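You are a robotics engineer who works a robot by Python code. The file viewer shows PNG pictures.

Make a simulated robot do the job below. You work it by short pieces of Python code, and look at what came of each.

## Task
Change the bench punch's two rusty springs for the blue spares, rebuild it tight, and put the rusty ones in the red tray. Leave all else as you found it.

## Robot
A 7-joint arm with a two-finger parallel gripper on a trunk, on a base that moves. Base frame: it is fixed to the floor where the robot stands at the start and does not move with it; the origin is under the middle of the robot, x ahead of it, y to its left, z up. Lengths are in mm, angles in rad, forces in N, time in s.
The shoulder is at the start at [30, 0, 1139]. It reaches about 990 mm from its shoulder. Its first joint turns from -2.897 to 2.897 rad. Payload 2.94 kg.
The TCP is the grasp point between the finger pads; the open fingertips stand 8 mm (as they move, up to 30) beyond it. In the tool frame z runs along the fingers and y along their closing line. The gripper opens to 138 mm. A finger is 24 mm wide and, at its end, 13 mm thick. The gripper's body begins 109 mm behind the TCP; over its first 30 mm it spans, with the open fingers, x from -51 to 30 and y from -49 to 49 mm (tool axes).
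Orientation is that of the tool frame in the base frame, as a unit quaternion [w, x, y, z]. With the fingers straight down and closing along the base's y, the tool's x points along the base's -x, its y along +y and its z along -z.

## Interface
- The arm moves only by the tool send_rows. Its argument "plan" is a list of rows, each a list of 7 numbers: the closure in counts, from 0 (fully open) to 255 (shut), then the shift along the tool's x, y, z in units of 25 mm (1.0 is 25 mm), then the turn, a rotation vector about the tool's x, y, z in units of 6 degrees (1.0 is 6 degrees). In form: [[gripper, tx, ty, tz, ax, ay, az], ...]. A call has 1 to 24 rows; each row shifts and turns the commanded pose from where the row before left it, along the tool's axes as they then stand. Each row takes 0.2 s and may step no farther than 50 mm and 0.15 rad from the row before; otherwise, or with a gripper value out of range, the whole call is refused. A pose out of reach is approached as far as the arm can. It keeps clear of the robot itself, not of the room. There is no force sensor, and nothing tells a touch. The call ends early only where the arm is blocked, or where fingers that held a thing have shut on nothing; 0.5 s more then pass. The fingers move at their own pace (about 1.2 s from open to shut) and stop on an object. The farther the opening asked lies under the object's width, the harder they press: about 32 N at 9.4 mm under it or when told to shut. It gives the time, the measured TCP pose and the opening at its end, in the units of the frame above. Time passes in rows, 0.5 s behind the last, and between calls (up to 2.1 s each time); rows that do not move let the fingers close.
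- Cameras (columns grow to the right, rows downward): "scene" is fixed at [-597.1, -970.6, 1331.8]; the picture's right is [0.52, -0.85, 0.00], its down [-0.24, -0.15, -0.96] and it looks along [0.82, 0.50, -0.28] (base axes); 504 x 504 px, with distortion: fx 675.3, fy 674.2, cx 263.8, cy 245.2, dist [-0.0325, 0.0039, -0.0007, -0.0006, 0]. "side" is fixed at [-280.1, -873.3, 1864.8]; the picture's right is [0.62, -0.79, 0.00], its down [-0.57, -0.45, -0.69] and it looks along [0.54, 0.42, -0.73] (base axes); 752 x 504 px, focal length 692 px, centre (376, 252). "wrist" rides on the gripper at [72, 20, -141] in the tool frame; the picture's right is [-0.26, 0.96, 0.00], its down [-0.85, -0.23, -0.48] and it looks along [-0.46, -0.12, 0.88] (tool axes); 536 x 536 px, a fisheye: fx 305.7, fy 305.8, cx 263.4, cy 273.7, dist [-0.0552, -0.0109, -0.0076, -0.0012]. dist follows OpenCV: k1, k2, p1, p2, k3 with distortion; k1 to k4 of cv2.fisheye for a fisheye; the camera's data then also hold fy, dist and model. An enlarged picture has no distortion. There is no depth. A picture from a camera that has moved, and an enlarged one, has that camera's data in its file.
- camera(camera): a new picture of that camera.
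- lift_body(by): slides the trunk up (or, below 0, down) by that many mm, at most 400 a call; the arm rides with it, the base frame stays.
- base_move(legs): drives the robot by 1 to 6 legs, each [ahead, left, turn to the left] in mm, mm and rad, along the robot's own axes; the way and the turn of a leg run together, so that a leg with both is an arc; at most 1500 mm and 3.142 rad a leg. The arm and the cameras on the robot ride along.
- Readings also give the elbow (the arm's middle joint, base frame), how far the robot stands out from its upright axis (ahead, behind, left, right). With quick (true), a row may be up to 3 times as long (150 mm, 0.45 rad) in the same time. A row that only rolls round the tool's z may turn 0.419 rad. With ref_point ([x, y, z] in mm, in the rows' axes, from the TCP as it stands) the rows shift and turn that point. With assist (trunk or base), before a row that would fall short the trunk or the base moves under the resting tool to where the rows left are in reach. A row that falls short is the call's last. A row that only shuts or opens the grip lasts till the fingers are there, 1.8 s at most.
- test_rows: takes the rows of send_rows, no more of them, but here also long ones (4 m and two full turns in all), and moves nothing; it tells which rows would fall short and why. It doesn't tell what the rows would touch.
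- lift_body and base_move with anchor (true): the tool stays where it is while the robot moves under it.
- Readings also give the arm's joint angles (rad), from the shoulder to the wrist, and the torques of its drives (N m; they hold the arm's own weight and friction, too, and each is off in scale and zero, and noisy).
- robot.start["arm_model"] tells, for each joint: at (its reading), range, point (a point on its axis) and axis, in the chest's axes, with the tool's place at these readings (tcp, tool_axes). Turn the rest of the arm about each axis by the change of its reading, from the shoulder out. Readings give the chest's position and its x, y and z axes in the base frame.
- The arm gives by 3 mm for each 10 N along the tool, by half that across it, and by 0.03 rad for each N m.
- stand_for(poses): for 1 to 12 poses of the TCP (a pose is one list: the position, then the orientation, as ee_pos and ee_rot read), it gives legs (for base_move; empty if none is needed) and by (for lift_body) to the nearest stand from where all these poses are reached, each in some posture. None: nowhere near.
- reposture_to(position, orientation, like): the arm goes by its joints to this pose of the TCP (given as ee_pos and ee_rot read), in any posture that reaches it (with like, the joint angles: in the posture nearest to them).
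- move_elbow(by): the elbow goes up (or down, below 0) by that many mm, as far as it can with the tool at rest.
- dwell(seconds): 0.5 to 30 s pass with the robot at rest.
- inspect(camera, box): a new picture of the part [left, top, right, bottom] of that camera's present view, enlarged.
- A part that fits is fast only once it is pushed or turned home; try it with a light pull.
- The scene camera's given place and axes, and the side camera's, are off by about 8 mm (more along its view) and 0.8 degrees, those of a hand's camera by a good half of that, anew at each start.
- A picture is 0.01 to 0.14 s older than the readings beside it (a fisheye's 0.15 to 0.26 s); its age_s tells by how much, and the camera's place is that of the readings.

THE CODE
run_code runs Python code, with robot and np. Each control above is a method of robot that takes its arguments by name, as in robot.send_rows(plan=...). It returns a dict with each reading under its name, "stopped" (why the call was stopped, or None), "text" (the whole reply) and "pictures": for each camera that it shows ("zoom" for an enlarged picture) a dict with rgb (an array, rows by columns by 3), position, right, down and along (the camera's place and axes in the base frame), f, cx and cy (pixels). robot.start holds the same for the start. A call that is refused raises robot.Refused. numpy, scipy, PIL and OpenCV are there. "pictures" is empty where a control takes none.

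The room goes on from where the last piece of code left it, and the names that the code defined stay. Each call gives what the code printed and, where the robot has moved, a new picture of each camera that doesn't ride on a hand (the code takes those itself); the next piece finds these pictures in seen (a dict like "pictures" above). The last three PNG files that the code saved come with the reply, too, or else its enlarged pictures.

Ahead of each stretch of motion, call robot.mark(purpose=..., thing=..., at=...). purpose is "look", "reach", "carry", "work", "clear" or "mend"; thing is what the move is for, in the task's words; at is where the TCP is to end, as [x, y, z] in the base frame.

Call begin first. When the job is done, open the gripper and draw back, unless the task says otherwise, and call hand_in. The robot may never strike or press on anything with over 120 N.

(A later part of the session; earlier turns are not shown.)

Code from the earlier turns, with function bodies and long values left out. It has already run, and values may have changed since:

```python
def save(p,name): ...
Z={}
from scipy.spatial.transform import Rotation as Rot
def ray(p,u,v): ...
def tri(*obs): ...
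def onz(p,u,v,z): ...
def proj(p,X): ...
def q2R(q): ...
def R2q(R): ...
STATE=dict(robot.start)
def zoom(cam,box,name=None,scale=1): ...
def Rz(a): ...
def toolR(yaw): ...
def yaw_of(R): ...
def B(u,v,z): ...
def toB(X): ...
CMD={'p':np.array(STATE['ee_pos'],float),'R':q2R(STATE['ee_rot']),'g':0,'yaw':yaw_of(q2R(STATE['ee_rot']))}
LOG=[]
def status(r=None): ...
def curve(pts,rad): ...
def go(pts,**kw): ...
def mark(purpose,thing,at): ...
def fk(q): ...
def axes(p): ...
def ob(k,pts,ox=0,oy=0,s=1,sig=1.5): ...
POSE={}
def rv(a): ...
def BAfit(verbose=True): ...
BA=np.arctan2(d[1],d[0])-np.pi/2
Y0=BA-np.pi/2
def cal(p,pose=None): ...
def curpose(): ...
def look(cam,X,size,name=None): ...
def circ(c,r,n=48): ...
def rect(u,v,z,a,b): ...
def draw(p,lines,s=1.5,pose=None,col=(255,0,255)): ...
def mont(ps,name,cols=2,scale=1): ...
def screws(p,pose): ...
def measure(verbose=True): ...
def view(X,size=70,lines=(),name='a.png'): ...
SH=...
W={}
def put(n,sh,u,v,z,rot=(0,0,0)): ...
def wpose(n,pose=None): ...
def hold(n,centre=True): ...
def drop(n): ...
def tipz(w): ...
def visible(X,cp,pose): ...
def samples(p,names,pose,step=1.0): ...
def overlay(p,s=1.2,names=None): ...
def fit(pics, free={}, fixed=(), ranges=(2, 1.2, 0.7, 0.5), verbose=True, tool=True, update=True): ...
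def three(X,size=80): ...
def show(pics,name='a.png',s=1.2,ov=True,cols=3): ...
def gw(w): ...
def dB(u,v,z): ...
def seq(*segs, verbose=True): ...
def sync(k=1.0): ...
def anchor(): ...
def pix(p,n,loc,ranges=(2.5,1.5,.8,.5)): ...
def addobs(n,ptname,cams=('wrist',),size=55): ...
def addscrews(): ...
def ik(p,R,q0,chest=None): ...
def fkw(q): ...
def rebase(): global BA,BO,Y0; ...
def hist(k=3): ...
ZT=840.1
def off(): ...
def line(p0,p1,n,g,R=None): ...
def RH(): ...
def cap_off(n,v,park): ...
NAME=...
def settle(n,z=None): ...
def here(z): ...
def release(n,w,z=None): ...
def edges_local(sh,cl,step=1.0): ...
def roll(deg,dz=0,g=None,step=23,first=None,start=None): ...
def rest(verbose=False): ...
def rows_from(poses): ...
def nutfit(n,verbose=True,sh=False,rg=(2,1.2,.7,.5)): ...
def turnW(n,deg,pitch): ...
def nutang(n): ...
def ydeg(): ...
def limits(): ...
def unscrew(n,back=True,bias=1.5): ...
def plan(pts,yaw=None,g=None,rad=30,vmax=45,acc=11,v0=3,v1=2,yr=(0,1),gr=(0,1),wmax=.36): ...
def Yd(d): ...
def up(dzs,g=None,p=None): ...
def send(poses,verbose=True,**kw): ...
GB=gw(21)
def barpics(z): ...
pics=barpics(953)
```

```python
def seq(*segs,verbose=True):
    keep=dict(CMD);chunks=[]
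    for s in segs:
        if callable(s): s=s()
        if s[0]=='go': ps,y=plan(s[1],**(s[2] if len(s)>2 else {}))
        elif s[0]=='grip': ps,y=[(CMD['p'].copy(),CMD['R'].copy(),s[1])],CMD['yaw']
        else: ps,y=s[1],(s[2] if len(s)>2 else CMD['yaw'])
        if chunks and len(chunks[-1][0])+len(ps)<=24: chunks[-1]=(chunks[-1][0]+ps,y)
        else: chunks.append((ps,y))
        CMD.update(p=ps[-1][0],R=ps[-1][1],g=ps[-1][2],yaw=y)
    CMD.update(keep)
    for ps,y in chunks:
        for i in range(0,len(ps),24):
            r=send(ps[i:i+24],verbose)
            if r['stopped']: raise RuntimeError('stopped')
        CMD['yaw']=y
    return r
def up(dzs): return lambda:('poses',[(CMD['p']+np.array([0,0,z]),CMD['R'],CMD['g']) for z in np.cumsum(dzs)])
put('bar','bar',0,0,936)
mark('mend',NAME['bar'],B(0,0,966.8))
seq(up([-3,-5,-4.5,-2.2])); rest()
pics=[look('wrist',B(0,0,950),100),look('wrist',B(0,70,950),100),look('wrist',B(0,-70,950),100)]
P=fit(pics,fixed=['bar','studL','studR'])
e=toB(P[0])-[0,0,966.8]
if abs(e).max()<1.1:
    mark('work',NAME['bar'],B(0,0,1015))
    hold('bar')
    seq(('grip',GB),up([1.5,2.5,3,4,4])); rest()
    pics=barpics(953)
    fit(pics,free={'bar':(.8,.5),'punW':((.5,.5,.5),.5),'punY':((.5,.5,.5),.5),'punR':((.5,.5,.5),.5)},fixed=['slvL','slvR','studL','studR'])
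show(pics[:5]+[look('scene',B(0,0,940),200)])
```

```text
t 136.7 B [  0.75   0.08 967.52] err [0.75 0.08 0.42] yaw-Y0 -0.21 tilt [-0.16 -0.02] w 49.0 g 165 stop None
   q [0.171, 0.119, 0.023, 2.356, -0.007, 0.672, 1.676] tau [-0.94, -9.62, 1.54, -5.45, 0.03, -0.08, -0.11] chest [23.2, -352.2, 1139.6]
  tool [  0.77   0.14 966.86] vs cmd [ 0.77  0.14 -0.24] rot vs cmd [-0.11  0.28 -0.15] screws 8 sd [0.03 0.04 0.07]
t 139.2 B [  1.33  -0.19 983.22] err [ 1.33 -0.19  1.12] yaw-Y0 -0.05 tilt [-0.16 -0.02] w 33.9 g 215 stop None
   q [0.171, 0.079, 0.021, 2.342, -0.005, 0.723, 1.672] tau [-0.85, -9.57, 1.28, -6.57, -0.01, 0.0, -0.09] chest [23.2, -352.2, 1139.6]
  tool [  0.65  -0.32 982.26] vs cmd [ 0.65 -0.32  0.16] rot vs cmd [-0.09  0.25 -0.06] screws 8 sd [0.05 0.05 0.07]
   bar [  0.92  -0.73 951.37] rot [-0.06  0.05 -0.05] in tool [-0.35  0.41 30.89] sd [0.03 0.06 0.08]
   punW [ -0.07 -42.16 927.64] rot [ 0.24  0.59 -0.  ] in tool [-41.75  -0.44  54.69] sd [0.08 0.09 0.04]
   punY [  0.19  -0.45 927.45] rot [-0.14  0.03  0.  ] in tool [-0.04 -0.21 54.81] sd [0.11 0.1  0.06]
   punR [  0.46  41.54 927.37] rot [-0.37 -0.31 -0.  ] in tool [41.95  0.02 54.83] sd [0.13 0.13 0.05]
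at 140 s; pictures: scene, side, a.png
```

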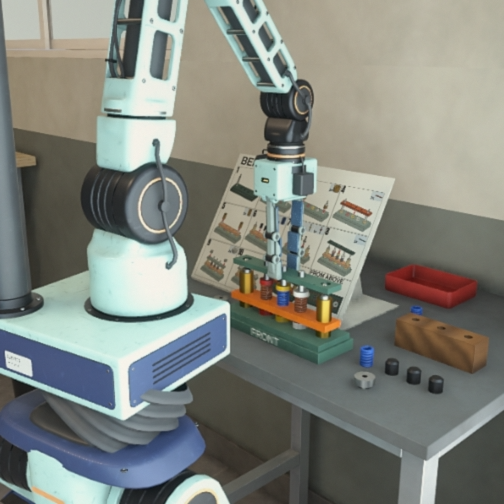

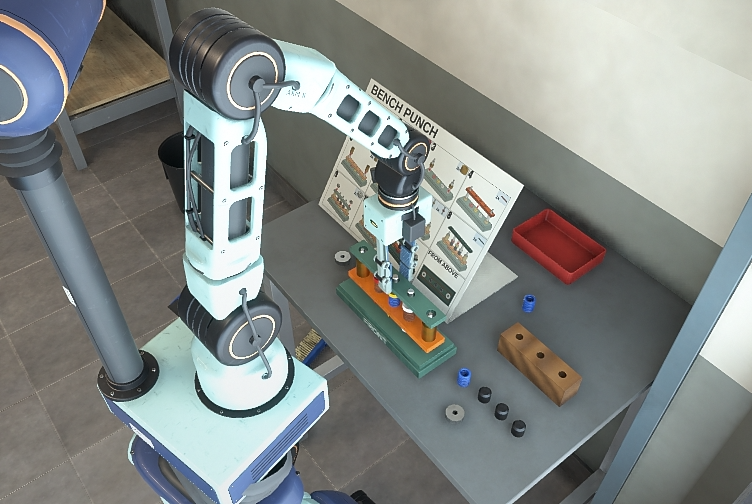

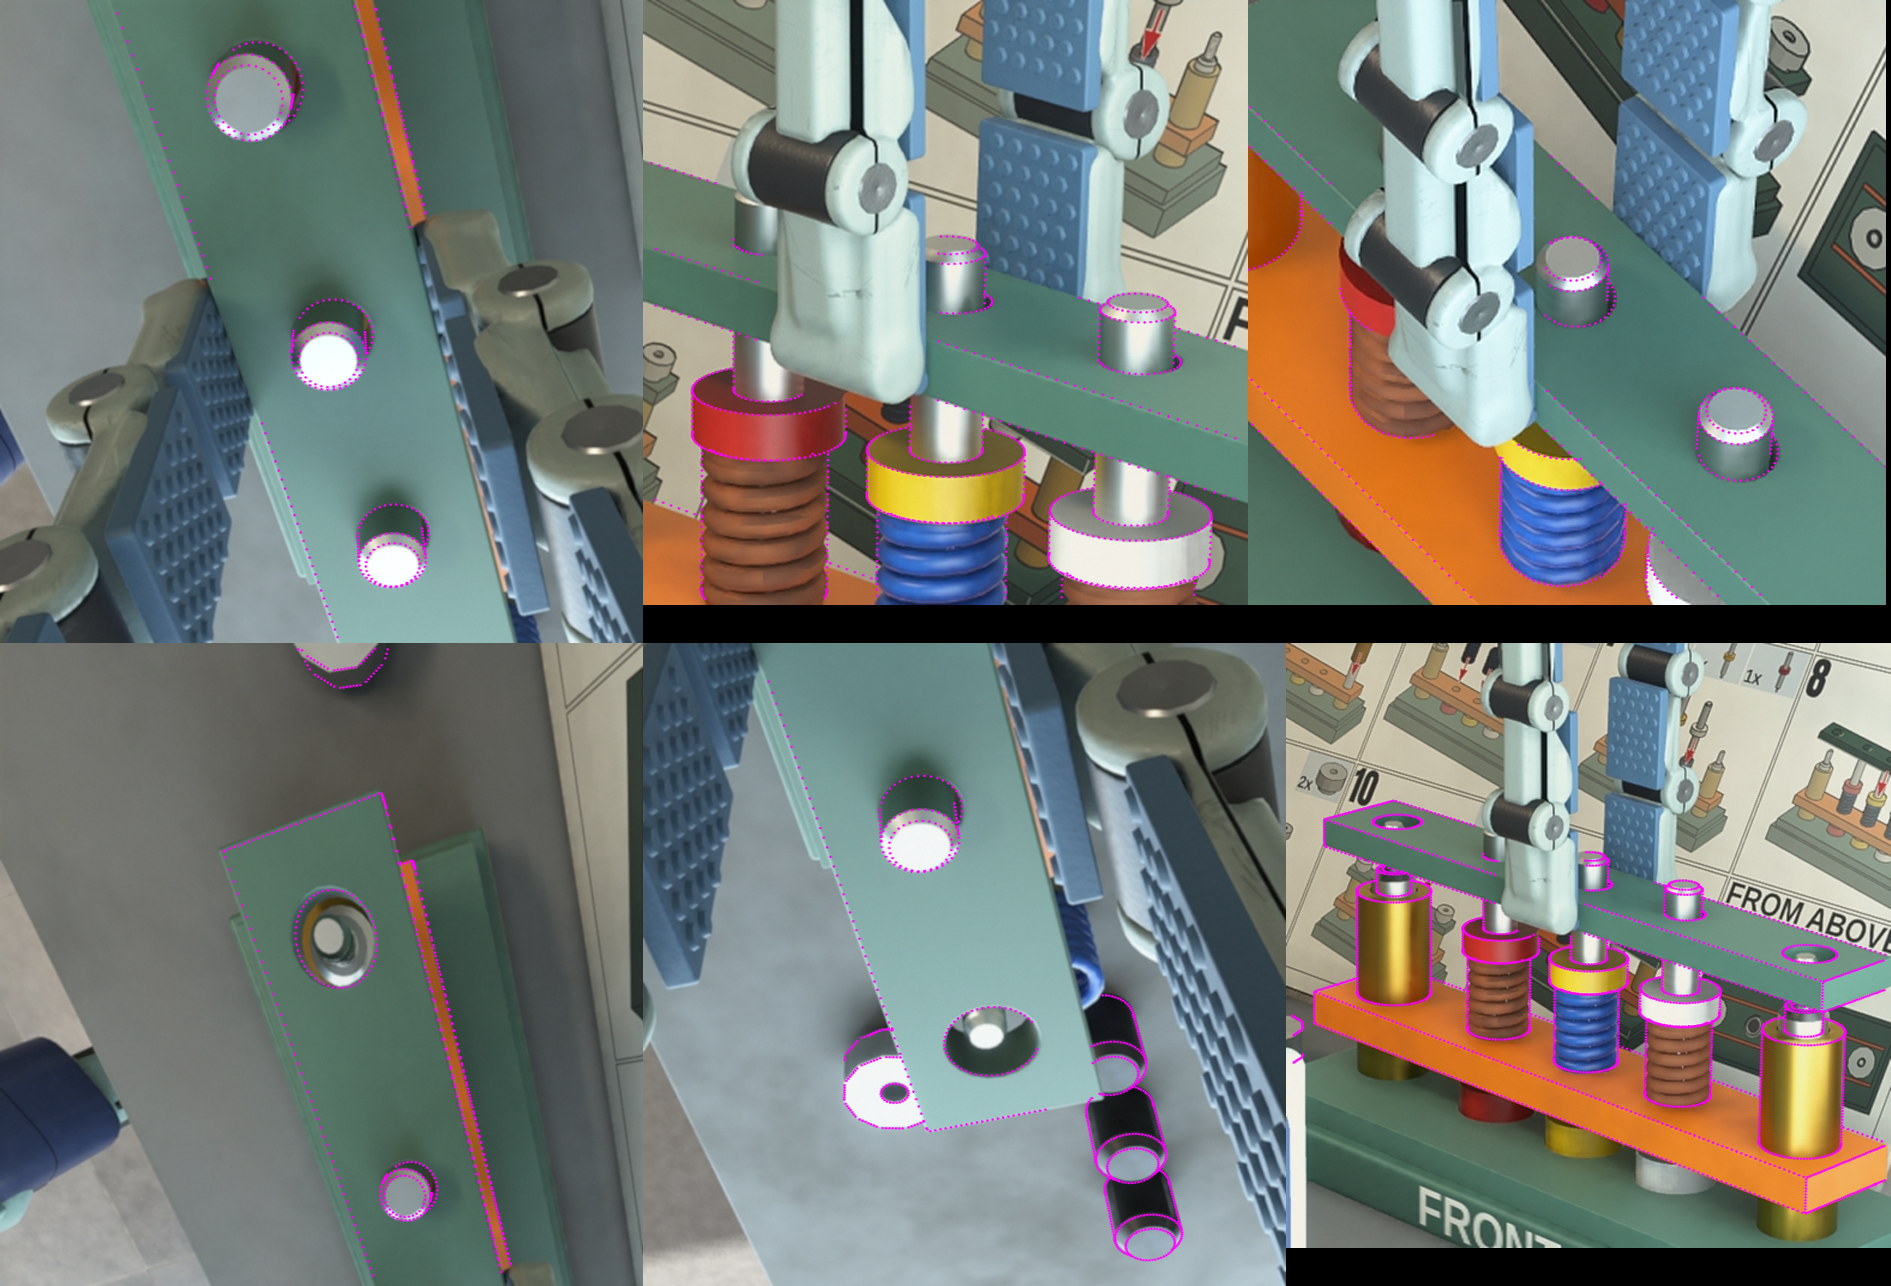

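```python
a=CMD['p']
seq(('poses',[(a+dB(u,0,z),CMD['R'],GB) for u,z in((-.4,3),(-.6,7),(-.6,12),(-.6,17),(-.6,22),(-.6,28))]))
pics=[look('scene',B(0,0,950),140),look('side',B(0,0,950),140)]
fit(pics,free={n:((.5,.5,1),.5) for n in('punW','punY','punR')})
if all(abs(toB(W[n]['p'])[2]-927.5)<.6 for n in('punW','punY','punR')) and STATE['gripper_width']>31:
    mark('carry',NAME['bar'],B(-72,240,870.8))
    go([here(1035),B(-72,130,1030),B(-72,240,960),B(-72,240,870.6)],rad=[15,60,45],vmax=40,acc=9)
    rest(); pics=[look('wrist',B(-72,240,850),120),look('wrist',B(-72,310,850),100),look('wrist',B(-30,170,850),140),look('side',B(-72,200,845),200),look('side',B(16,186,850),60)]
    fit(pics,free={'bar':(.5,.5),'nutL':((.7,.7,.1),(.01,.01,4))})
show(pics)
```

```text
t 141.3 B [  -0.08   -0.74 1010.92] err [ 0.52 -0.74  0.82] yaw-Y0 -0.05 tilt [-0.23 -0.11] w 33.9 g 215 stop None
   q [0.171, 0.021, 0.019, 2.311, -0.003, 0.813, 1.669] tau [-0.98, -8.7, 1.7, -6.86, -0.01, -0.07, -0.11] chest [23.4, -352.2, 1139.6]
  tool [   0.16   -0.8  1009.76] vs cmd [ 0.76 -0.8  -0.34] rot vs cmd [-0.11  0.17 -0.07] screws 8 sd [0.23 0.19 0.09]
   punW [ -0.08 -41.62 927.52] rot [-0.16  0.33  0.  ] in tool [-40.67   0.05  82.33] sd [0.1  0.09 0.09]
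   punY [  0.31  -0.18 927.44] rot [-0.18  0.26 -0.  ] in tool [ 0.78  0.39 82.32] sd [0.09 0.09 0.08]
   punR [  0.49  41.72 927.41] rot [-0.22  0.05 -0.  ] in tool [42.68  0.52 82.27] sd [0.1  0.12 0.09]
t 144.7 B [-70.2  238.97 871.62] err [ 1.8  -1.03  1.02] yaw-Y0 0.36 tilt [-0.23 -0.11] w 33.9 g 215 stop None
   q [-0.304, 0.473, 0.316, 2.258, -0.326, 0.454, 2.693] tau [-1.24, -14.5, 2.52, -4.22, -0.03, -0.06, -0.01] chest [23.4, -352.1, 1139.1]
  tool [-70.61 238.53 872.15] vs cmd [ 1.39 -1.47  1.55] rot vs cmd [-0.04  0.21  0.19] screws 2 sd [0.11 0.09 0.16]
   bar [-70.39 238.36 841.91] rot [ 0.05 -0.95  0.36] in tool [-0.16  0.34 30.23] sd [0.05 0.03 0.07]
   nutL [ 15.89 186.05 840.1 ] rot [  0.    -0.   -83.81] in tool [-52.98  86.3   31.76] sd [0.09 0.07 0.1 ]
at 145 s; pictures: scene, side, a.png
```

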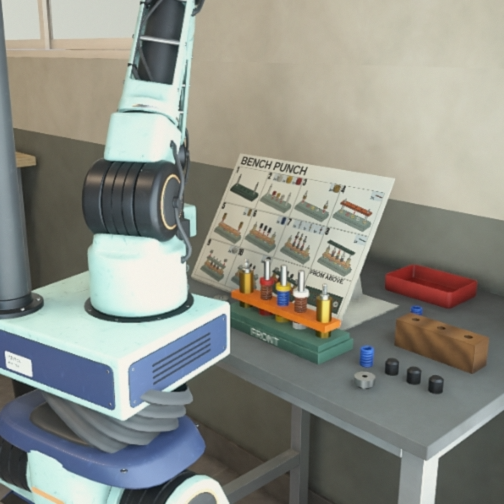

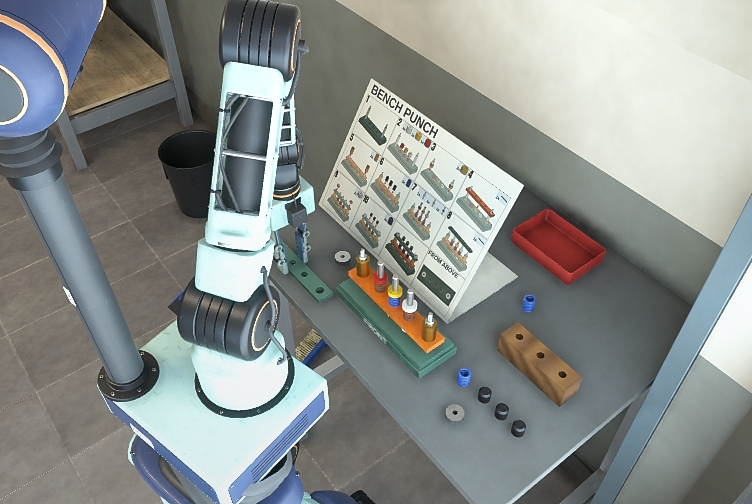

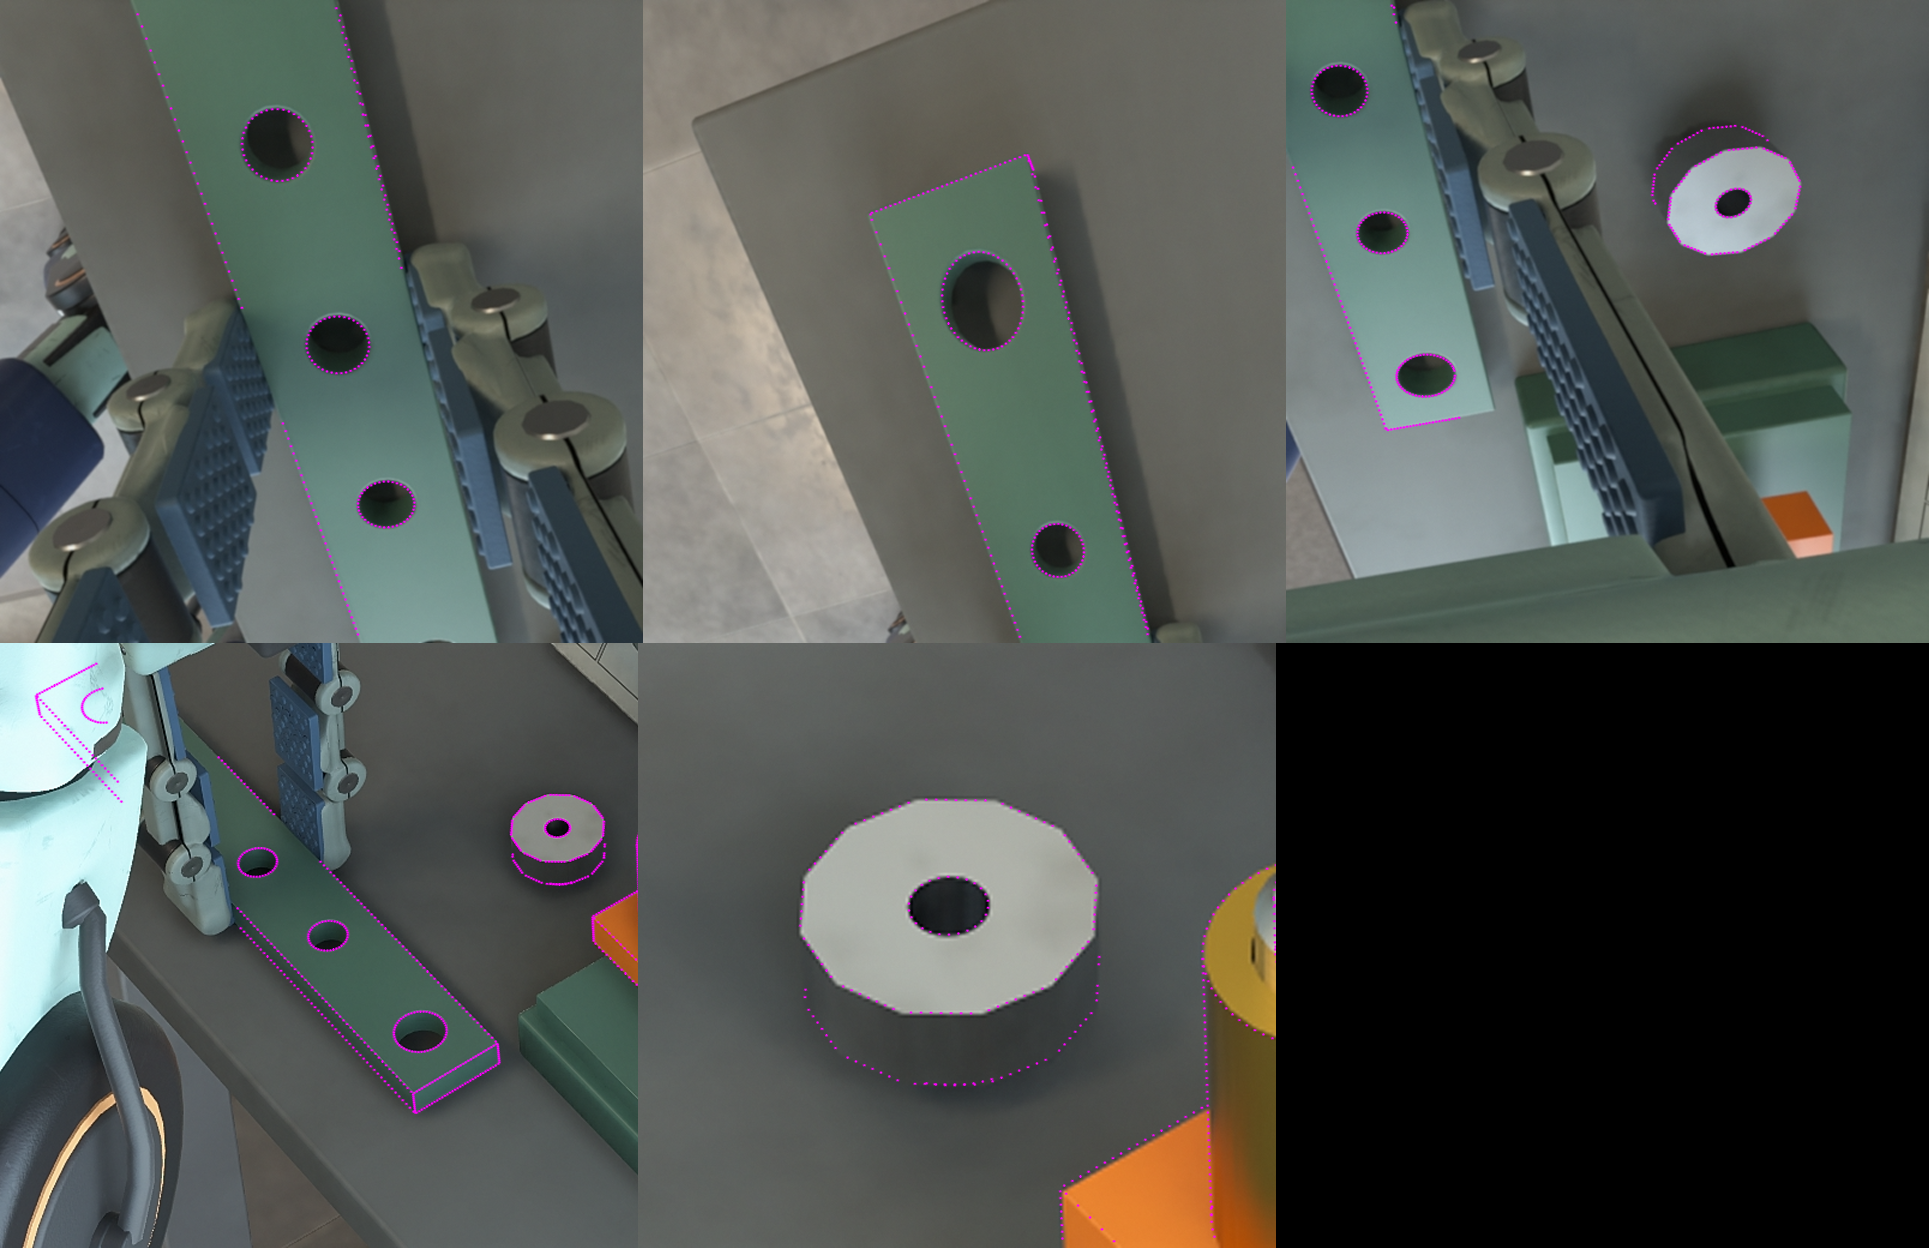

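```python
settle('bar'); mark('clear',NAME['bar'],CMD['p'])
seq(up([-1.8]),('grip',gw(46)),verbose=False)
mark('reach',NAME['punR'],B(0,42,973.5))
go([here(975),B(-30,120,1040),B(0,42,1042),B(0,42,973.5)],rad=[50,45,25],yaw=Y0,g=gw(30),gr=(.3,1))
rest()
pics=three(B(0,42,945),100)+[look('wrist',B(0,95,945),70),look('wrist',B(0,-30,945),100),look('side',B(-72,200,845),200)]
fit(pics,free={'punR':((.5,.5,.3),.5),'bar':((.7,.7,.1),(.01,.01,.4)),'orange':(.3,.1)},fixed=['slvL','studL','studR'])
show(pics)
```

```text
t 149.3 B [  1.97  37.96 971.12] err [ 1.97 -4.04 -2.38] yaw-Y0 0.27 tilt [0.07 0.09] w 30.8 g 198 stop None
   q [0.161, 0.12, 0.138, 2.337, -0.026, 0.686, 1.806] tau [-0.9, -9.42, 1.8, -5.35, -0.02, -0.11, -0.06] chest [23.2, -352.2, 1139.1]
  tool [  1.16  39.31 971.13] vs cmd [ 1.16 -2.69 -2.37] rot vs cmd [-0.04  0.02  0.29] screws 8 sd [0.04 0.03 0.07]
   punR [  0.31  41.55 927.53] rot [ 0.06  0.08 -0.  ] in tool [ 2.28 -0.83 43.6 ] sd [0.06 0.06 0.05]
   bar [-71.31 239.16 840.01] rot [ 0.   -0.    0.46] in tool [200.32 -71.41 130.99] sd [0.05 0.07 0.08]
   orange [ -0.08  -0.08 885.88] rot [-0.05 -0.04 -0.01] in tool [-39.32  -1.42  85.28] sd [0.07 0.06 0.13]
at 150 s; pictures: scene, side, a.png
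```

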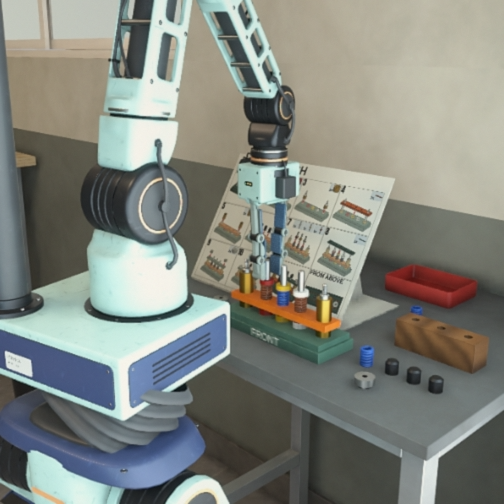

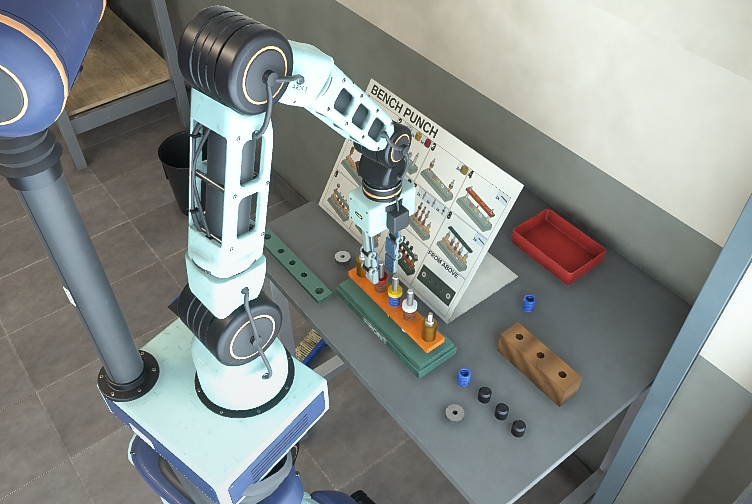

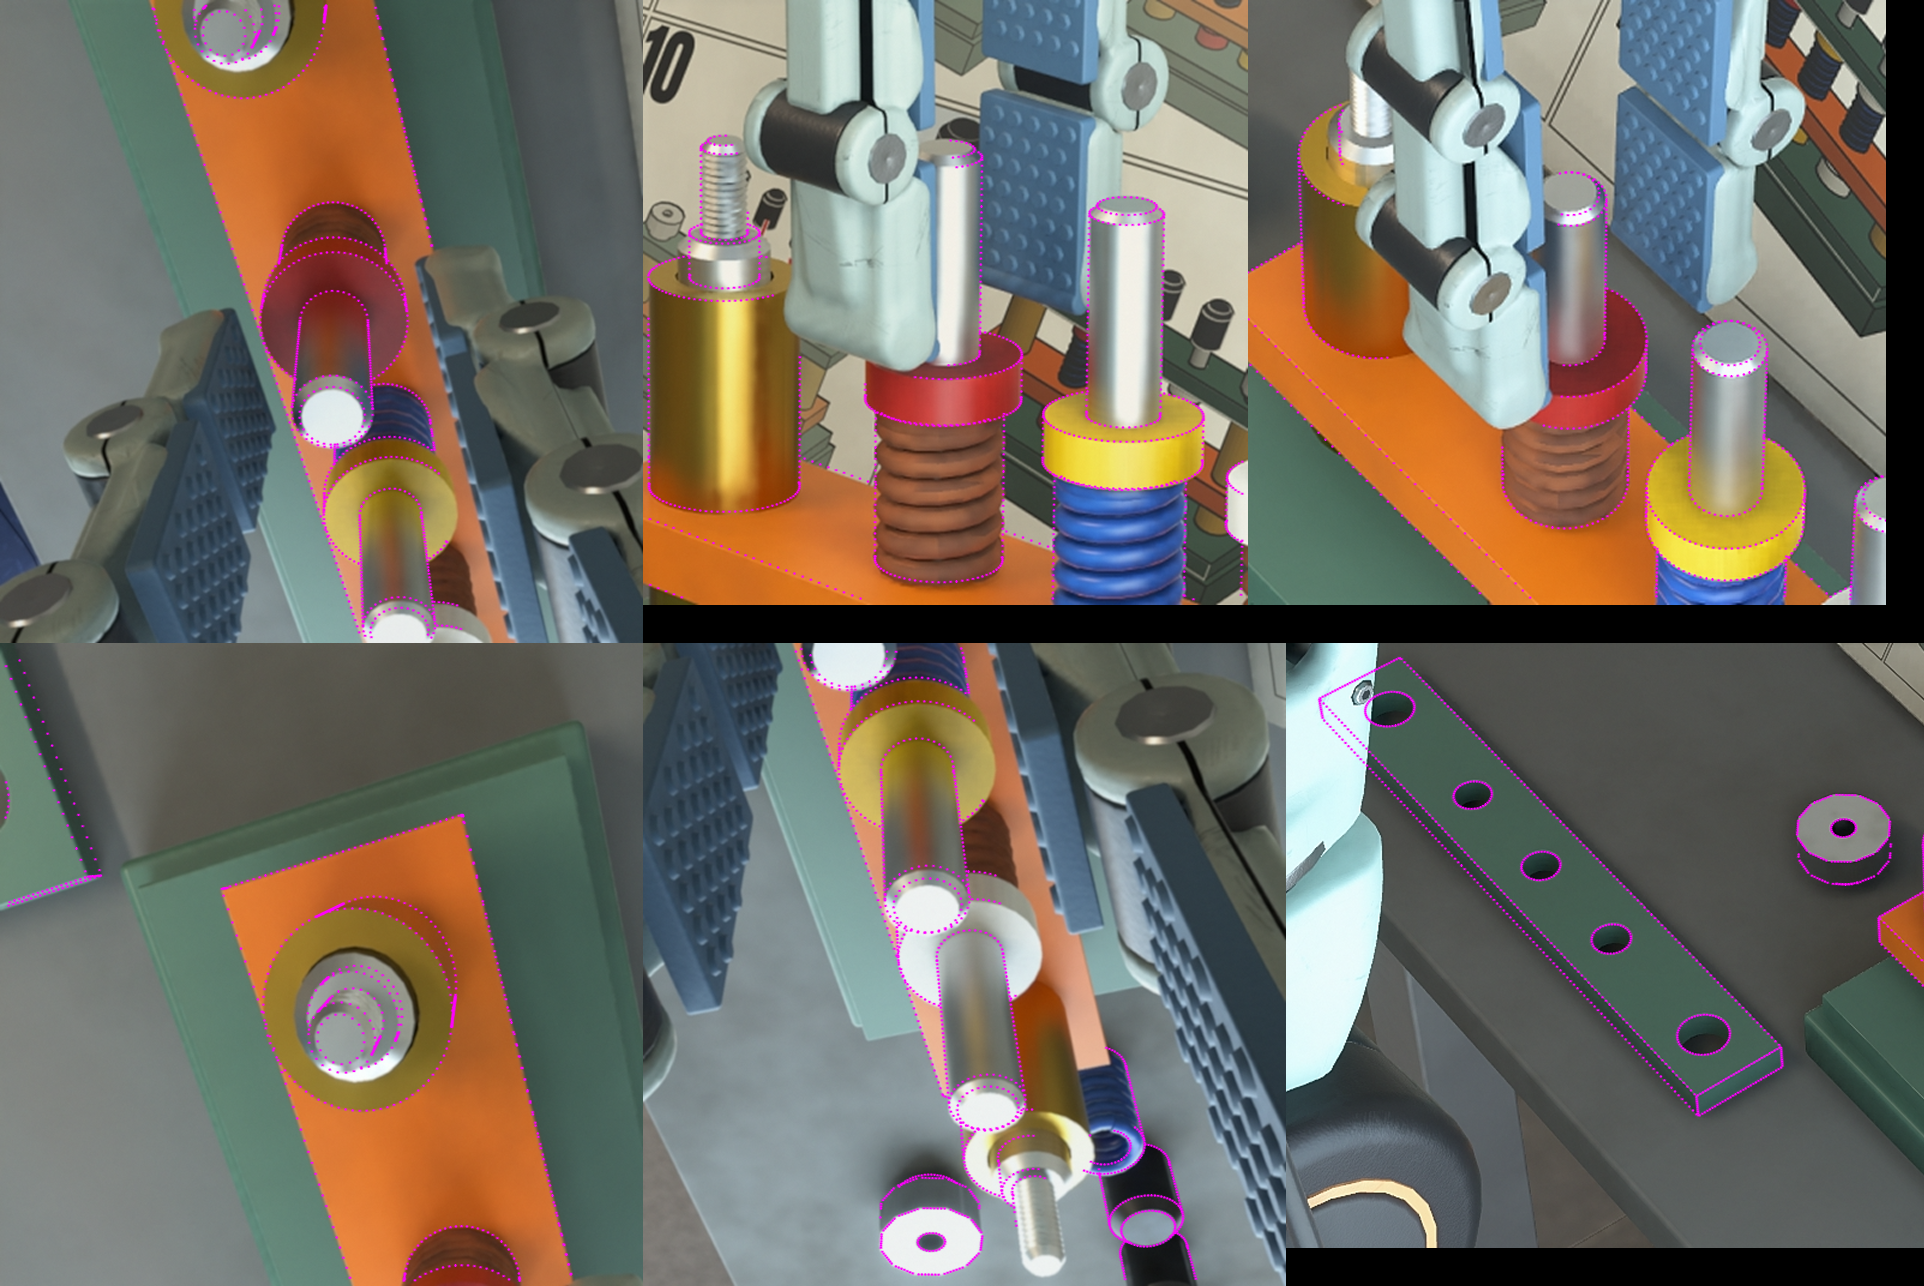

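```python
SH['stud']['prof']=[(7.7,-10),(7.7,-4),(5.8,-2),(4,-2),(4,13.3),(2.8,14.5)]
addscrews()
r=robot.dwell(seconds=1.5);STATE.update(r);status()
pics=[look('wrist',B(0,42,945),100),look('wrist',B(0,95,945),70)]
fit(pics,fixed=['slvL','studL','orange','punR']);show(pics)
for i,(c,r) in enumerate(LOG): print(i+2,r['clock'],toB(c['p']),(np.array(r['ee_pos'])-c['p'])@Rz(BA),np.degrees(Rot.from_matrix(q2R(r['ee_rot'])@c['R'].T).as_rotvec())@Rz(BA))
```

```text
t 151.3 B [  1.95  38.06 971.42] err [ 1.95 -3.94 -2.08] yaw-Y0 0.27 tilt [0.07 0.09] w 30.8 g 198 stop None
   q [0.161, 0.119, 0.138, 2.337, -0.026, 0.688, 1.806] tau [-1.11, -9.57, 1.71, -5.79, 0.09, -0.03, -0.06] chest [23.2, -352.2, 1139.1]
  tool [  1.21  39.33 971.2 ] vs cmd [ 1.21 -2.67 -2.3 ] rot vs cmd [-0.04  0.01  0.27] screws 8 sd [0.02 0.02 0.06]
2 7.2 [  -7.03  -68.37 1075.52] [ 1.25 -1.19 -1.9 ] [ 0.16  0.02 -0.04]
3 8.8 [  0.17 -42.24 991.52] [-0.5   0.46  0.9 ] [-0.07 -0.09  0.02]
4 10.8 [   0.17  -42.24 1000.52] [-1.18 -0.11  1.5 ] [-0.07 -0.09  0.02]
5 13.6 [  19.94 -225.26  871.92] [-1.91  2.56  0.3 ] [-0.23 -0.11  0.27]
6 16.2 [  14.66 -199.95 1065.33] [-0.15 -1.68 -2.31] [-0.16 -0.02  0.18]
7 21.7 [  -0.26    0.06 1060.33] [ 0.23 -0.17 -0.91] [ 0.18 -0.14 -0.12]
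8 23.1 [ -0.26   0.06 991.33] [-0.64  0.03 -0.01] [ 0.18 -0.14 -0.12]
9 24.4 [   0.58   -0.44 1000.82] [0.05 0.59 0.9 ] [ 0.18 -0.14 -0.12]
10 27.8 [  19.63 -263.11  871.37] [0.14 0.06 0.95] [ 0.    0.   -0.19]
11 28.5 [  19.63 -263.11  871.37] [0.24 0.09 1.15] [ 0.    0.   -0.19]
12 32.3 [ -0.07  41.91 990.97] [-2.07 -0.63 -0.15] [ 0.    0.   -0.19]
13 33.7 [   0.88   42.38 1000.97] [-0.73 -0.33  0.46] [ 0.    0.   -0.19]
14 37.5 [  19.59 -303.1   871.37] [-1.08  0.22  0.55] [ 0.    0.   -0.19]
15 38.3 [  19.59 -303.1   870.37] [-0.5  -0.05  1.45] [ 0.    0.   -0.19]
16 41.8 [  0.59 -95.09 979.77] [-2.45 -0.18  0.95] [-0.06  0.22 -0.15]
17 42.5 [  0.   -95.05 979.3 ] [ 2.49 -0.29 -0.38] [-0.06  0.22 -0.15]
18 46.2 [  0.   -95.05 979.3 ] [-1.71  3.83 -1.28] [ 0.    0.   -0.05]
19 47.4 [  0.   -95.05 979.3 ] [ 3.25  0.41 -1.08] [ 0.    0.   -0.05]
20 48.0 [  0.   -95.05 978.6 ] [-0.97  1.64 -0.58] [0.06 0.1  0.1 ]
21 51.9 [  0.   -95.05 979.6 ] [ 1.64 -0.19 -0.38] [-0.11  0.12  0.23]
22 56.4 [  0.   -95.05 979.95] [ 0.34  0.52 -0.62] [-0.21 -0.15  0.05]
23 60.8 [ -0.  -95.  982.6] [ 0.23 -0.38 -2.38] [0.04 0.46 0.18]
24 65.3 [ -0.   -95.   981.12] [ 0.96 -0.82 -0.2 ] [-0.13  0.09  0.24]
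25 70.0 [ -0.   -95.   983.77] [ 1.16  0.06 -2.15] [-0.23  0.02  0.13]
26 74.6 [ -0.   -95.   982.25] [ 0.77 -0.04 -0.13] [-0.13  0.09  0.14]
27 79.4 [ -0.  -95.  984.9] [ 0.62 -0.28  0.72] [-0.11  0.12 -0.28]
28 80.4 [ -0.  -95.  998.9] [0.31 0.16 1.52] [-0.23  0.02 -0.28]
29 85.0 [ -45. -215.  872.] [-1.11 -4.36  2.42] [ 0.    0.   -0.05]
30 85.7 [ -46.22 -218.53  871.11] [-1.54 -0.82  1.21] [ 0.    0.   -0.05]
31 91.0 [  0.    95.   983.98] [-0.22  0.7   0.35] [ 0.16 -0.04  0.08]
32 91.9 [  0.   95.  978.5] [-0.42  0.24  2.02] [ 0.21 -0.14  0.08]
33 97.0 [  0.    95.   979.94] [ 0.89 -0.06  1.28] [-0.11 -0.03  0.16]
34 101.4 [  0.   95.  979.8] [0.38 0.33 1.42] [ 0.22 -0.13  0.06]
35 106.0 [  0.    95.   981.22] [-0.37  0.04 -1.4 ] [0.09 0.14 0.36]
36 110.4 [  0.    95.   980.95] [-0.3  -0.25  0.38] [0.2  0.12 0.16]
37 115.5 [  0.    95.   982.37] [ 1.19  1.66 -0.55] [ 0.14 -0.09  0.16]
38 120.0 [  0.    95.   982.37] [0.14 0.07 0.55] [-0.25 -0.05 -0.  ]
39 123.4 [  0.    95.   984.97] [-0.01 -0.18  0.35] [-0.05 -0.16 -0.  ]
40 124.6 [  0.    95.   999.97] [ 0.67 -0.42  0.05] [ 0.16 -0.05 -0.  ]
41 128.1 [ 15. 185. 872.] [0.69 0.46 1.92] [ 0.25  0.05 -0.06]
42 128.9 [ 15. 185. 872.] [1.3  0.91 0.42] [ 0.25  0.05 -0.06]
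43 133.1 [  0.    0.  966.8] [-0.23 -0.98 -1.38] [-0.02  0.16 -0.3 ]
44 135.7 [  0.    0.  981.8] [ 0.91 -0.6   0.62] [-0.02  0.16 -0.21]
45 137.2 [  0.    0.  967.1] [0.75 0.08 0.62] [-0.02  0.16 -0.21]
46 139.7 [  0.    0.  982.1] [ 1.42 -0.16  0.92] [-0.11  0.23 -0.05]
47 141.3 [  -0.6   -0.  1010.1] [ 0.52 -0.74  0.82] [-0.11  0.23 -0.05]
48 145.2 [-72.  240.  870.6] [ 2.28 -1.33  2.02] [-0.02  0.16  0.21]
49 145.9 [-72.  240.  868.8] [ 0.76 -0.57  2.72] [-0.02  0.16  0.21]
50 149.8 [ -0.   42.  973.5] [ 1.85 -3.96 -2.08] [ 0.09 -0.07  0.27]
at 151 s; pictures: scene, side, a.png
```

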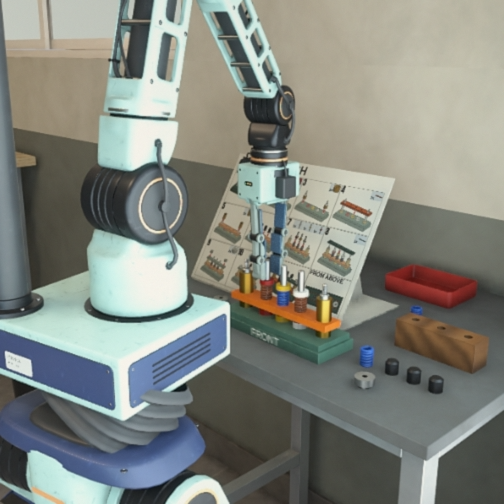

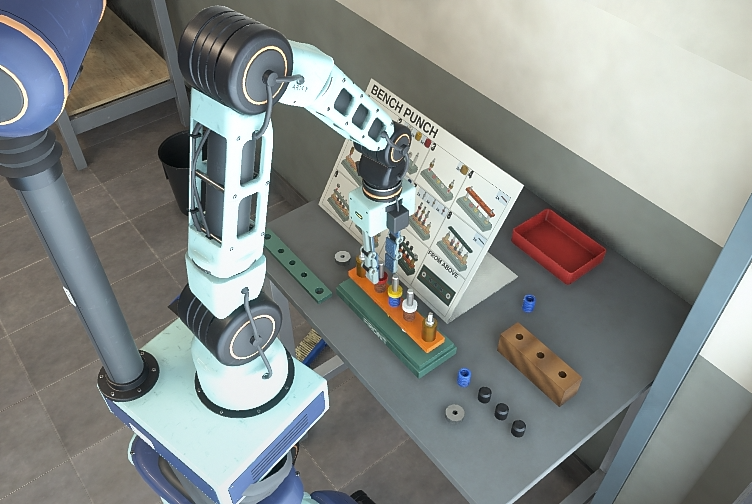

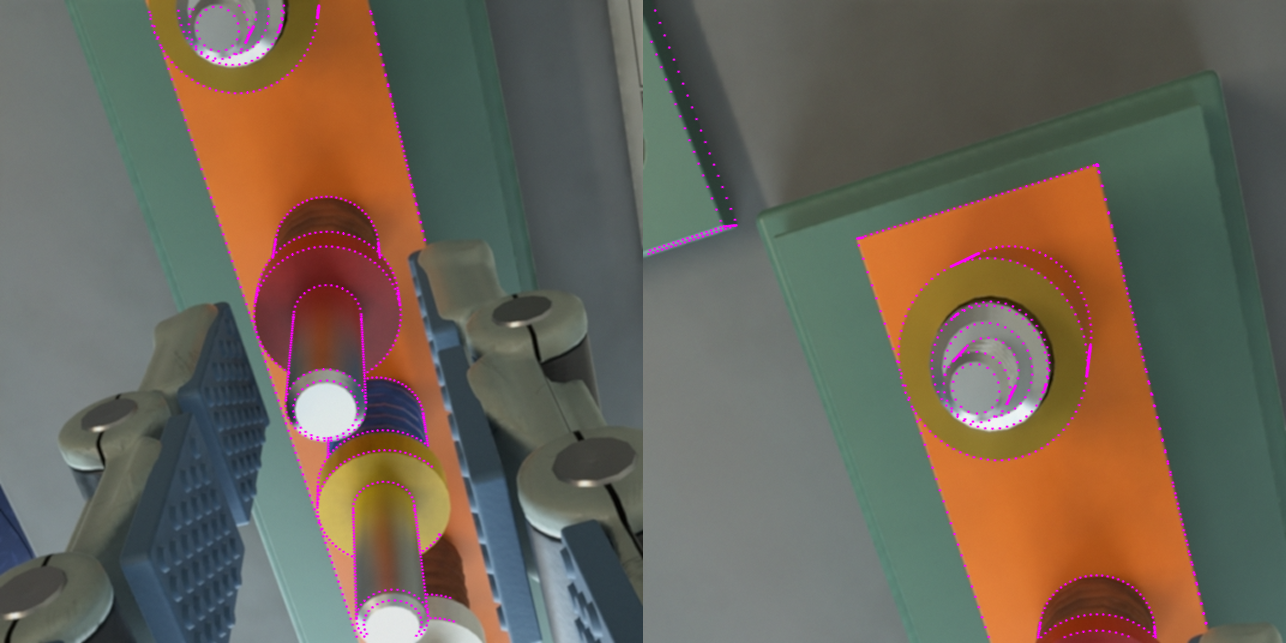

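```python
seq(up([0]*5))
pics=[look('wrist',B(0,42,945),100),look('wrist',B(0,95,945),70)]
fit(pics,fixed=['slvL','studL','orange','punR']);show(pics)
```

```text
t 152.3 B [  1.95  38.06 971.42] err [ 1.95 -3.94 -2.08] yaw-Y0 0.27 tilt [0.07 0.09] w 30.8 g 198 stop None
   q [0.161, 0.119, 0.138, 2.337, -0.026, 0.688, 1.806] tau [-0.69, -9.08, 1.57, -5.56, 0.01, -0.06, -0.13] chest [23.2, -352.2, 1139.1]
  tool [  1.21  39.33 971.21] vs cmd [ 1.21 -2.67 -2.29] rot vs cmd [-0.04  0.01  0.27] screws 8 sd [0.02 0.02 0.06]
at 152 s; pictures: scene, side, a.png
```

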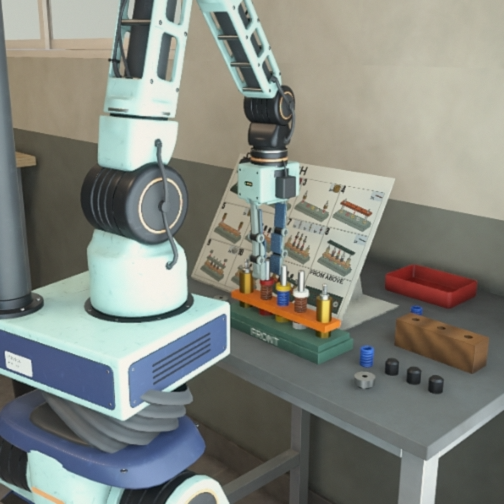

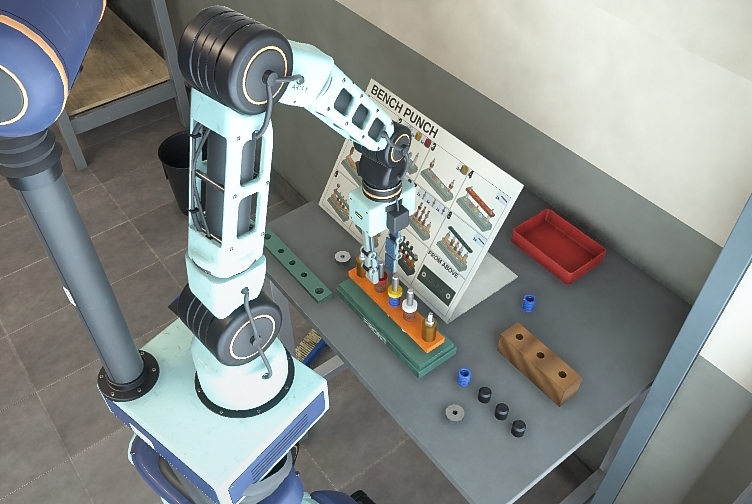

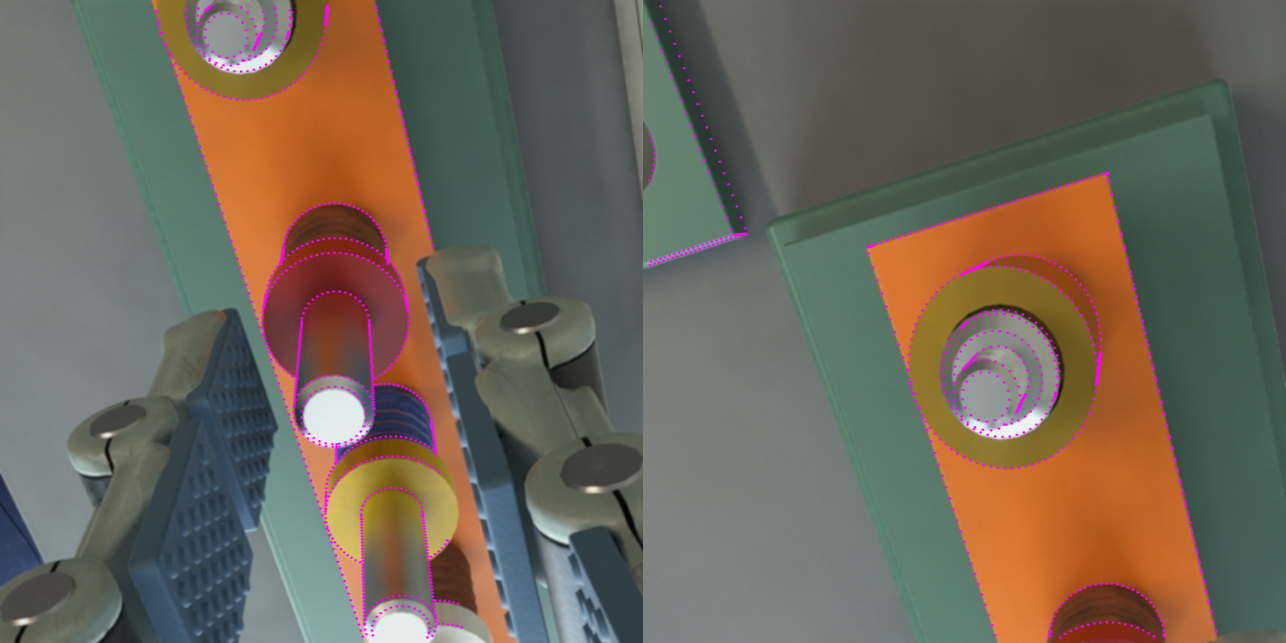

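```python
def nudge(d,n=2,g=None,dyaw=0):
    p0,y0=CMD['p'],CMD['yaw'];g=CMD['g'] if g is None else g
    return ('poses',[(p0+dB(*d)*(i+1)/n,toolR(y0+np.radians(dyaw)*(i+1)/n),g) for i in range(n)],y0+np.radians(dyaw))
seq(nudge((-.9,2.2,1.0),2,gw(22),-.2)); rest()
pics=[look('wrist',B(0,42,945),100),look('wrist',B(0,95,945),70)]
fit(pics,fixed=['slvL','studL','orange','punR']);show(pics)
for i,(c,r) in enumerate(LOG):
    if i+2 in POSE and i>4:
        t,R,_=fk(r['joint angles']);X=np.array([23.3,-352.2,1139])+Rz(.0047)@t
        print(i+2,'fk-true',(X-POSE[i+2][0])@Rz(BA),'true-cmd',(POSE[i+2][0]-c['p'])@Rz(BA),r['robot x, y, heading'],r['trunk travel left (down, up)'])
```

```text
t 153.0 B [  0.26  43.72 972.32] err [ 1.16 -0.48 -2.18] yaw-Y0 -0.30 tilt [ 0.09 -0.07] w 22.8 g 213 stop None
   q [0.154, 0.113, 0.14, 2.335, -0.026, 0.693, 1.826] tau [-0.8, -9.43, 1.71, -6.26, 0.1, 0.04, -0.11] chest [23.2, -352.2, 1139.1]
  tool [  0.38  42.34 972.79] vs cmd [ 1.28 -1.86 -1.71] rot vs cmd [-0.05  0.01 -0.04] screws 8 sd [0.03 0.02 0.06]
7 fk-true [-0.41  0.76  0.33] true-cmd [-0.28 -0.32 -0.33] [24.1, -352.3, 0.01] [-359.0, 95.0]
8 fk-true [0.39 0.16 0.59] true-cmd [-0.73  0.28 -0.69] [24.1, -352.3, 0.01] [-359.0, 95.0]
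9 fk-true [-0.29  0.51  0.57] true-cmd [ 0.34  0.72 -0.19] [24.1, -352.3, 0.01] [-359.0, 95.0]
10 fk-true [ 0.14 -0.1   0.66] true-cmd [-0.93  0.13  0.35] [24.1, -352.3, 0.01] [-359.0, 95.0]
12 fk-true [-0.06  0.88  0.87] true-cmd [-1.02 -0.54 -0.9 ] [24.1, -352.3, 0.01] [-359.0, 95.0]
13 fk-true [0.06 0.93 1.55] true-cmd [ 0.08  0.13 -1.04] [24.1, -352.3, 0.01] [-359.0, 95.0]
14 fk-true [-0.5   0.84  0.19] true-cmd [-1.19 -0.41 -0.01] [24.1, -352.3, 0.01] [-359.0, 95.0]
16 fk-true [ 1.01  0.8  -1.17] true-cmd [-2.97 -0.82  1.29] [24.1, -352.3, 0.01] [-359.0, 95.0]
17 fk-true [0.77 0.49 0.35] true-cmd [ 0.74 -0.02 -1.46] [24.1, -352.3, 0.01] [-359.0, 95.0]
18 fk-true [0.62 0.18 0.1 ] true-cmd [-0.97  2.65 -1.66] [24.1, -352.3, 0.01] [-359.0, 95.0]
19 fk-true [-0.53  0.93  0.43] true-cmd [ 3.34  1.17 -1.7 ] [24.1, -352.3, 0.01] [-359.0, 95.0]
20 fk-true [0.47 1.08 0.89] true-cmd [-0.61  0.98 -1.06] [24.1, -352.3, 0.01] [-359.0, 95.0]
21 fk-true [-0.23  0.26  0.15] true-cmd [ 0.8  -0.25 -1.28] [24.1, -352.3, 0.01] [-359.0, 95.0]
22 fk-true [-0.83 -0.25  0.83] true-cmd [ 1.73  0.66 -0.88] [24.1, -352.3, 0.01] [-359.0, 95.0]
23 fk-true [-0.56  0.57  0.85] true-cmd [ 1.22 -0.5  -2.59] [24.1, -352.3, 0.01] [-359.0, 95.0]
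24 fk-true [0.29 0.13 0.98] true-cmd [ 0.77 -0.02 -0.01] [24.1, -352.3, 0.01] [-359.0, 95.0]
25 fk-true [-0.39  0.49  1.  ] true-cmd [ 0.92 -0.41 -1.7 ] [24.1, -352.3, 0.01] [-359.0, 95.0]
26 fk-true [-0.25  0.05  0.91] true-cmd [ 0.44  0.48 -0.09] [24.1, -352.3, 0.01] [-359.0, 95.0]
27 fk-true [-0.37  0.04  0.84] true-cmd [ 0.81 -0.08 -0.17] [24.1, -352.3, 0.01] [-359.0, 95.0]
28 fk-true [-0.03  0.32  1.29] true-cmd [ 0.23 -0.45  0.87] [24.1, -352.3, 0.01] [-359.0, 95.0]
29 fk-true [-0.85  0.95  0.31] true-cmd [-1.21 -4.53  1.14] [24.1, -352.3, 0.01] [-359.0, 95.0]
32 fk-true [-0.15  0.31  0.46] true-cmd [-0.48  0.76  0.41] [24.1, -352.3, 0.01] [-359.0, 95.0]
33 fk-true [-0.09 -0.52  0.56] true-cmd [0.62 0.66 0.56] [24.1, -352.3, 0.01] [-359.0, 95.0]
34 fk-true [0.49 0.28 0.84] true-cmd [-0.55 -0.64 -0.48] [24.1, -352.3, 0.01] [-359.0, 95.0]
35 fk-true [ 0.33 -0.82  0.63] true-cmd [-0.41  0.44 -0.56] [24.1, -352.3, 0.01] [-359.0, 95.0]
36 fk-true [-0.45  0.59  1.28] true-cmd [-0.39  0.16 -0.88] [24.1, -352.3, 0.01] [-359.0, 95.0]
37 fk-true [-0.29 -0.17  0.56] true-cmd [ 0.29  0.61 -0.46] [24.1, -352.3, 0.01] [-359.0, 95.0]
39 fk-true [-1.6  -0.47  1.53] true-cmd [ 1.05  0.29 -1.52] [24.1, -352.3, 0.01] [-359.0, 95.0]
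41 fk-true [0.06 0.74 0.79] true-cmd [1.48 0.69 0.81] [24.1, -352.3, 0.01] [-359.0, 95.0]
43 fk-true [0.07 0.39 0.87] true-cmd [ 0.   -1.6  -1.27] [24.1, -352.3, 0.01] [-359.0, 95.0]
44 fk-true [0.01 0.29 0.61] true-cmd [ 0.21 -0.39  0.02] [24.1, -352.3, 0.01] [-359.0, 95.0]
45 fk-true [0.96 0.4  0.76] true-cmd [ 0.77  0.14 -0.24] [24.1, -352.3, 0.01] [-359.0, 95.0]
46 fk-true [0.06 0.24 0.68] true-cmd [ 0.65 -0.32  0.16] [24.1, -352.3, 0.01] [-359.0, 95.0]
47 fk-true [0.08 0.15 0.28] true-cmd [ 0.76 -0.8  -0.34] [24.1, -352.3, 0.01] [-359.0, 95.0]
48 fk-true [-0.23  0.43  0.72] true-cmd [ 1.39 -1.47  1.55] [24.1, -352.3, 0.01] [-359.0, 95.0]
50 fk-true [-0.61  0.45  0.79] true-cmd [ 1.21 -2.67 -2.3 ] [24.1, -352.3, 0.01] [-359.0, 95.0]
51 fk-true [-0.62  0.45  0.78] true-cmd [ 1.21 -2.67 -2.29] [24.1, -352.3, 0.01] [-359.0, 95.0]
52 fk-true [-0.15  0.62  1.  ] true-cmd [ 1.28 -1.86 -1.71] [24.1, -352.3, 0.01] [-359.0, 95.0]
at 154 s; pictures: scene, side, a.png
```

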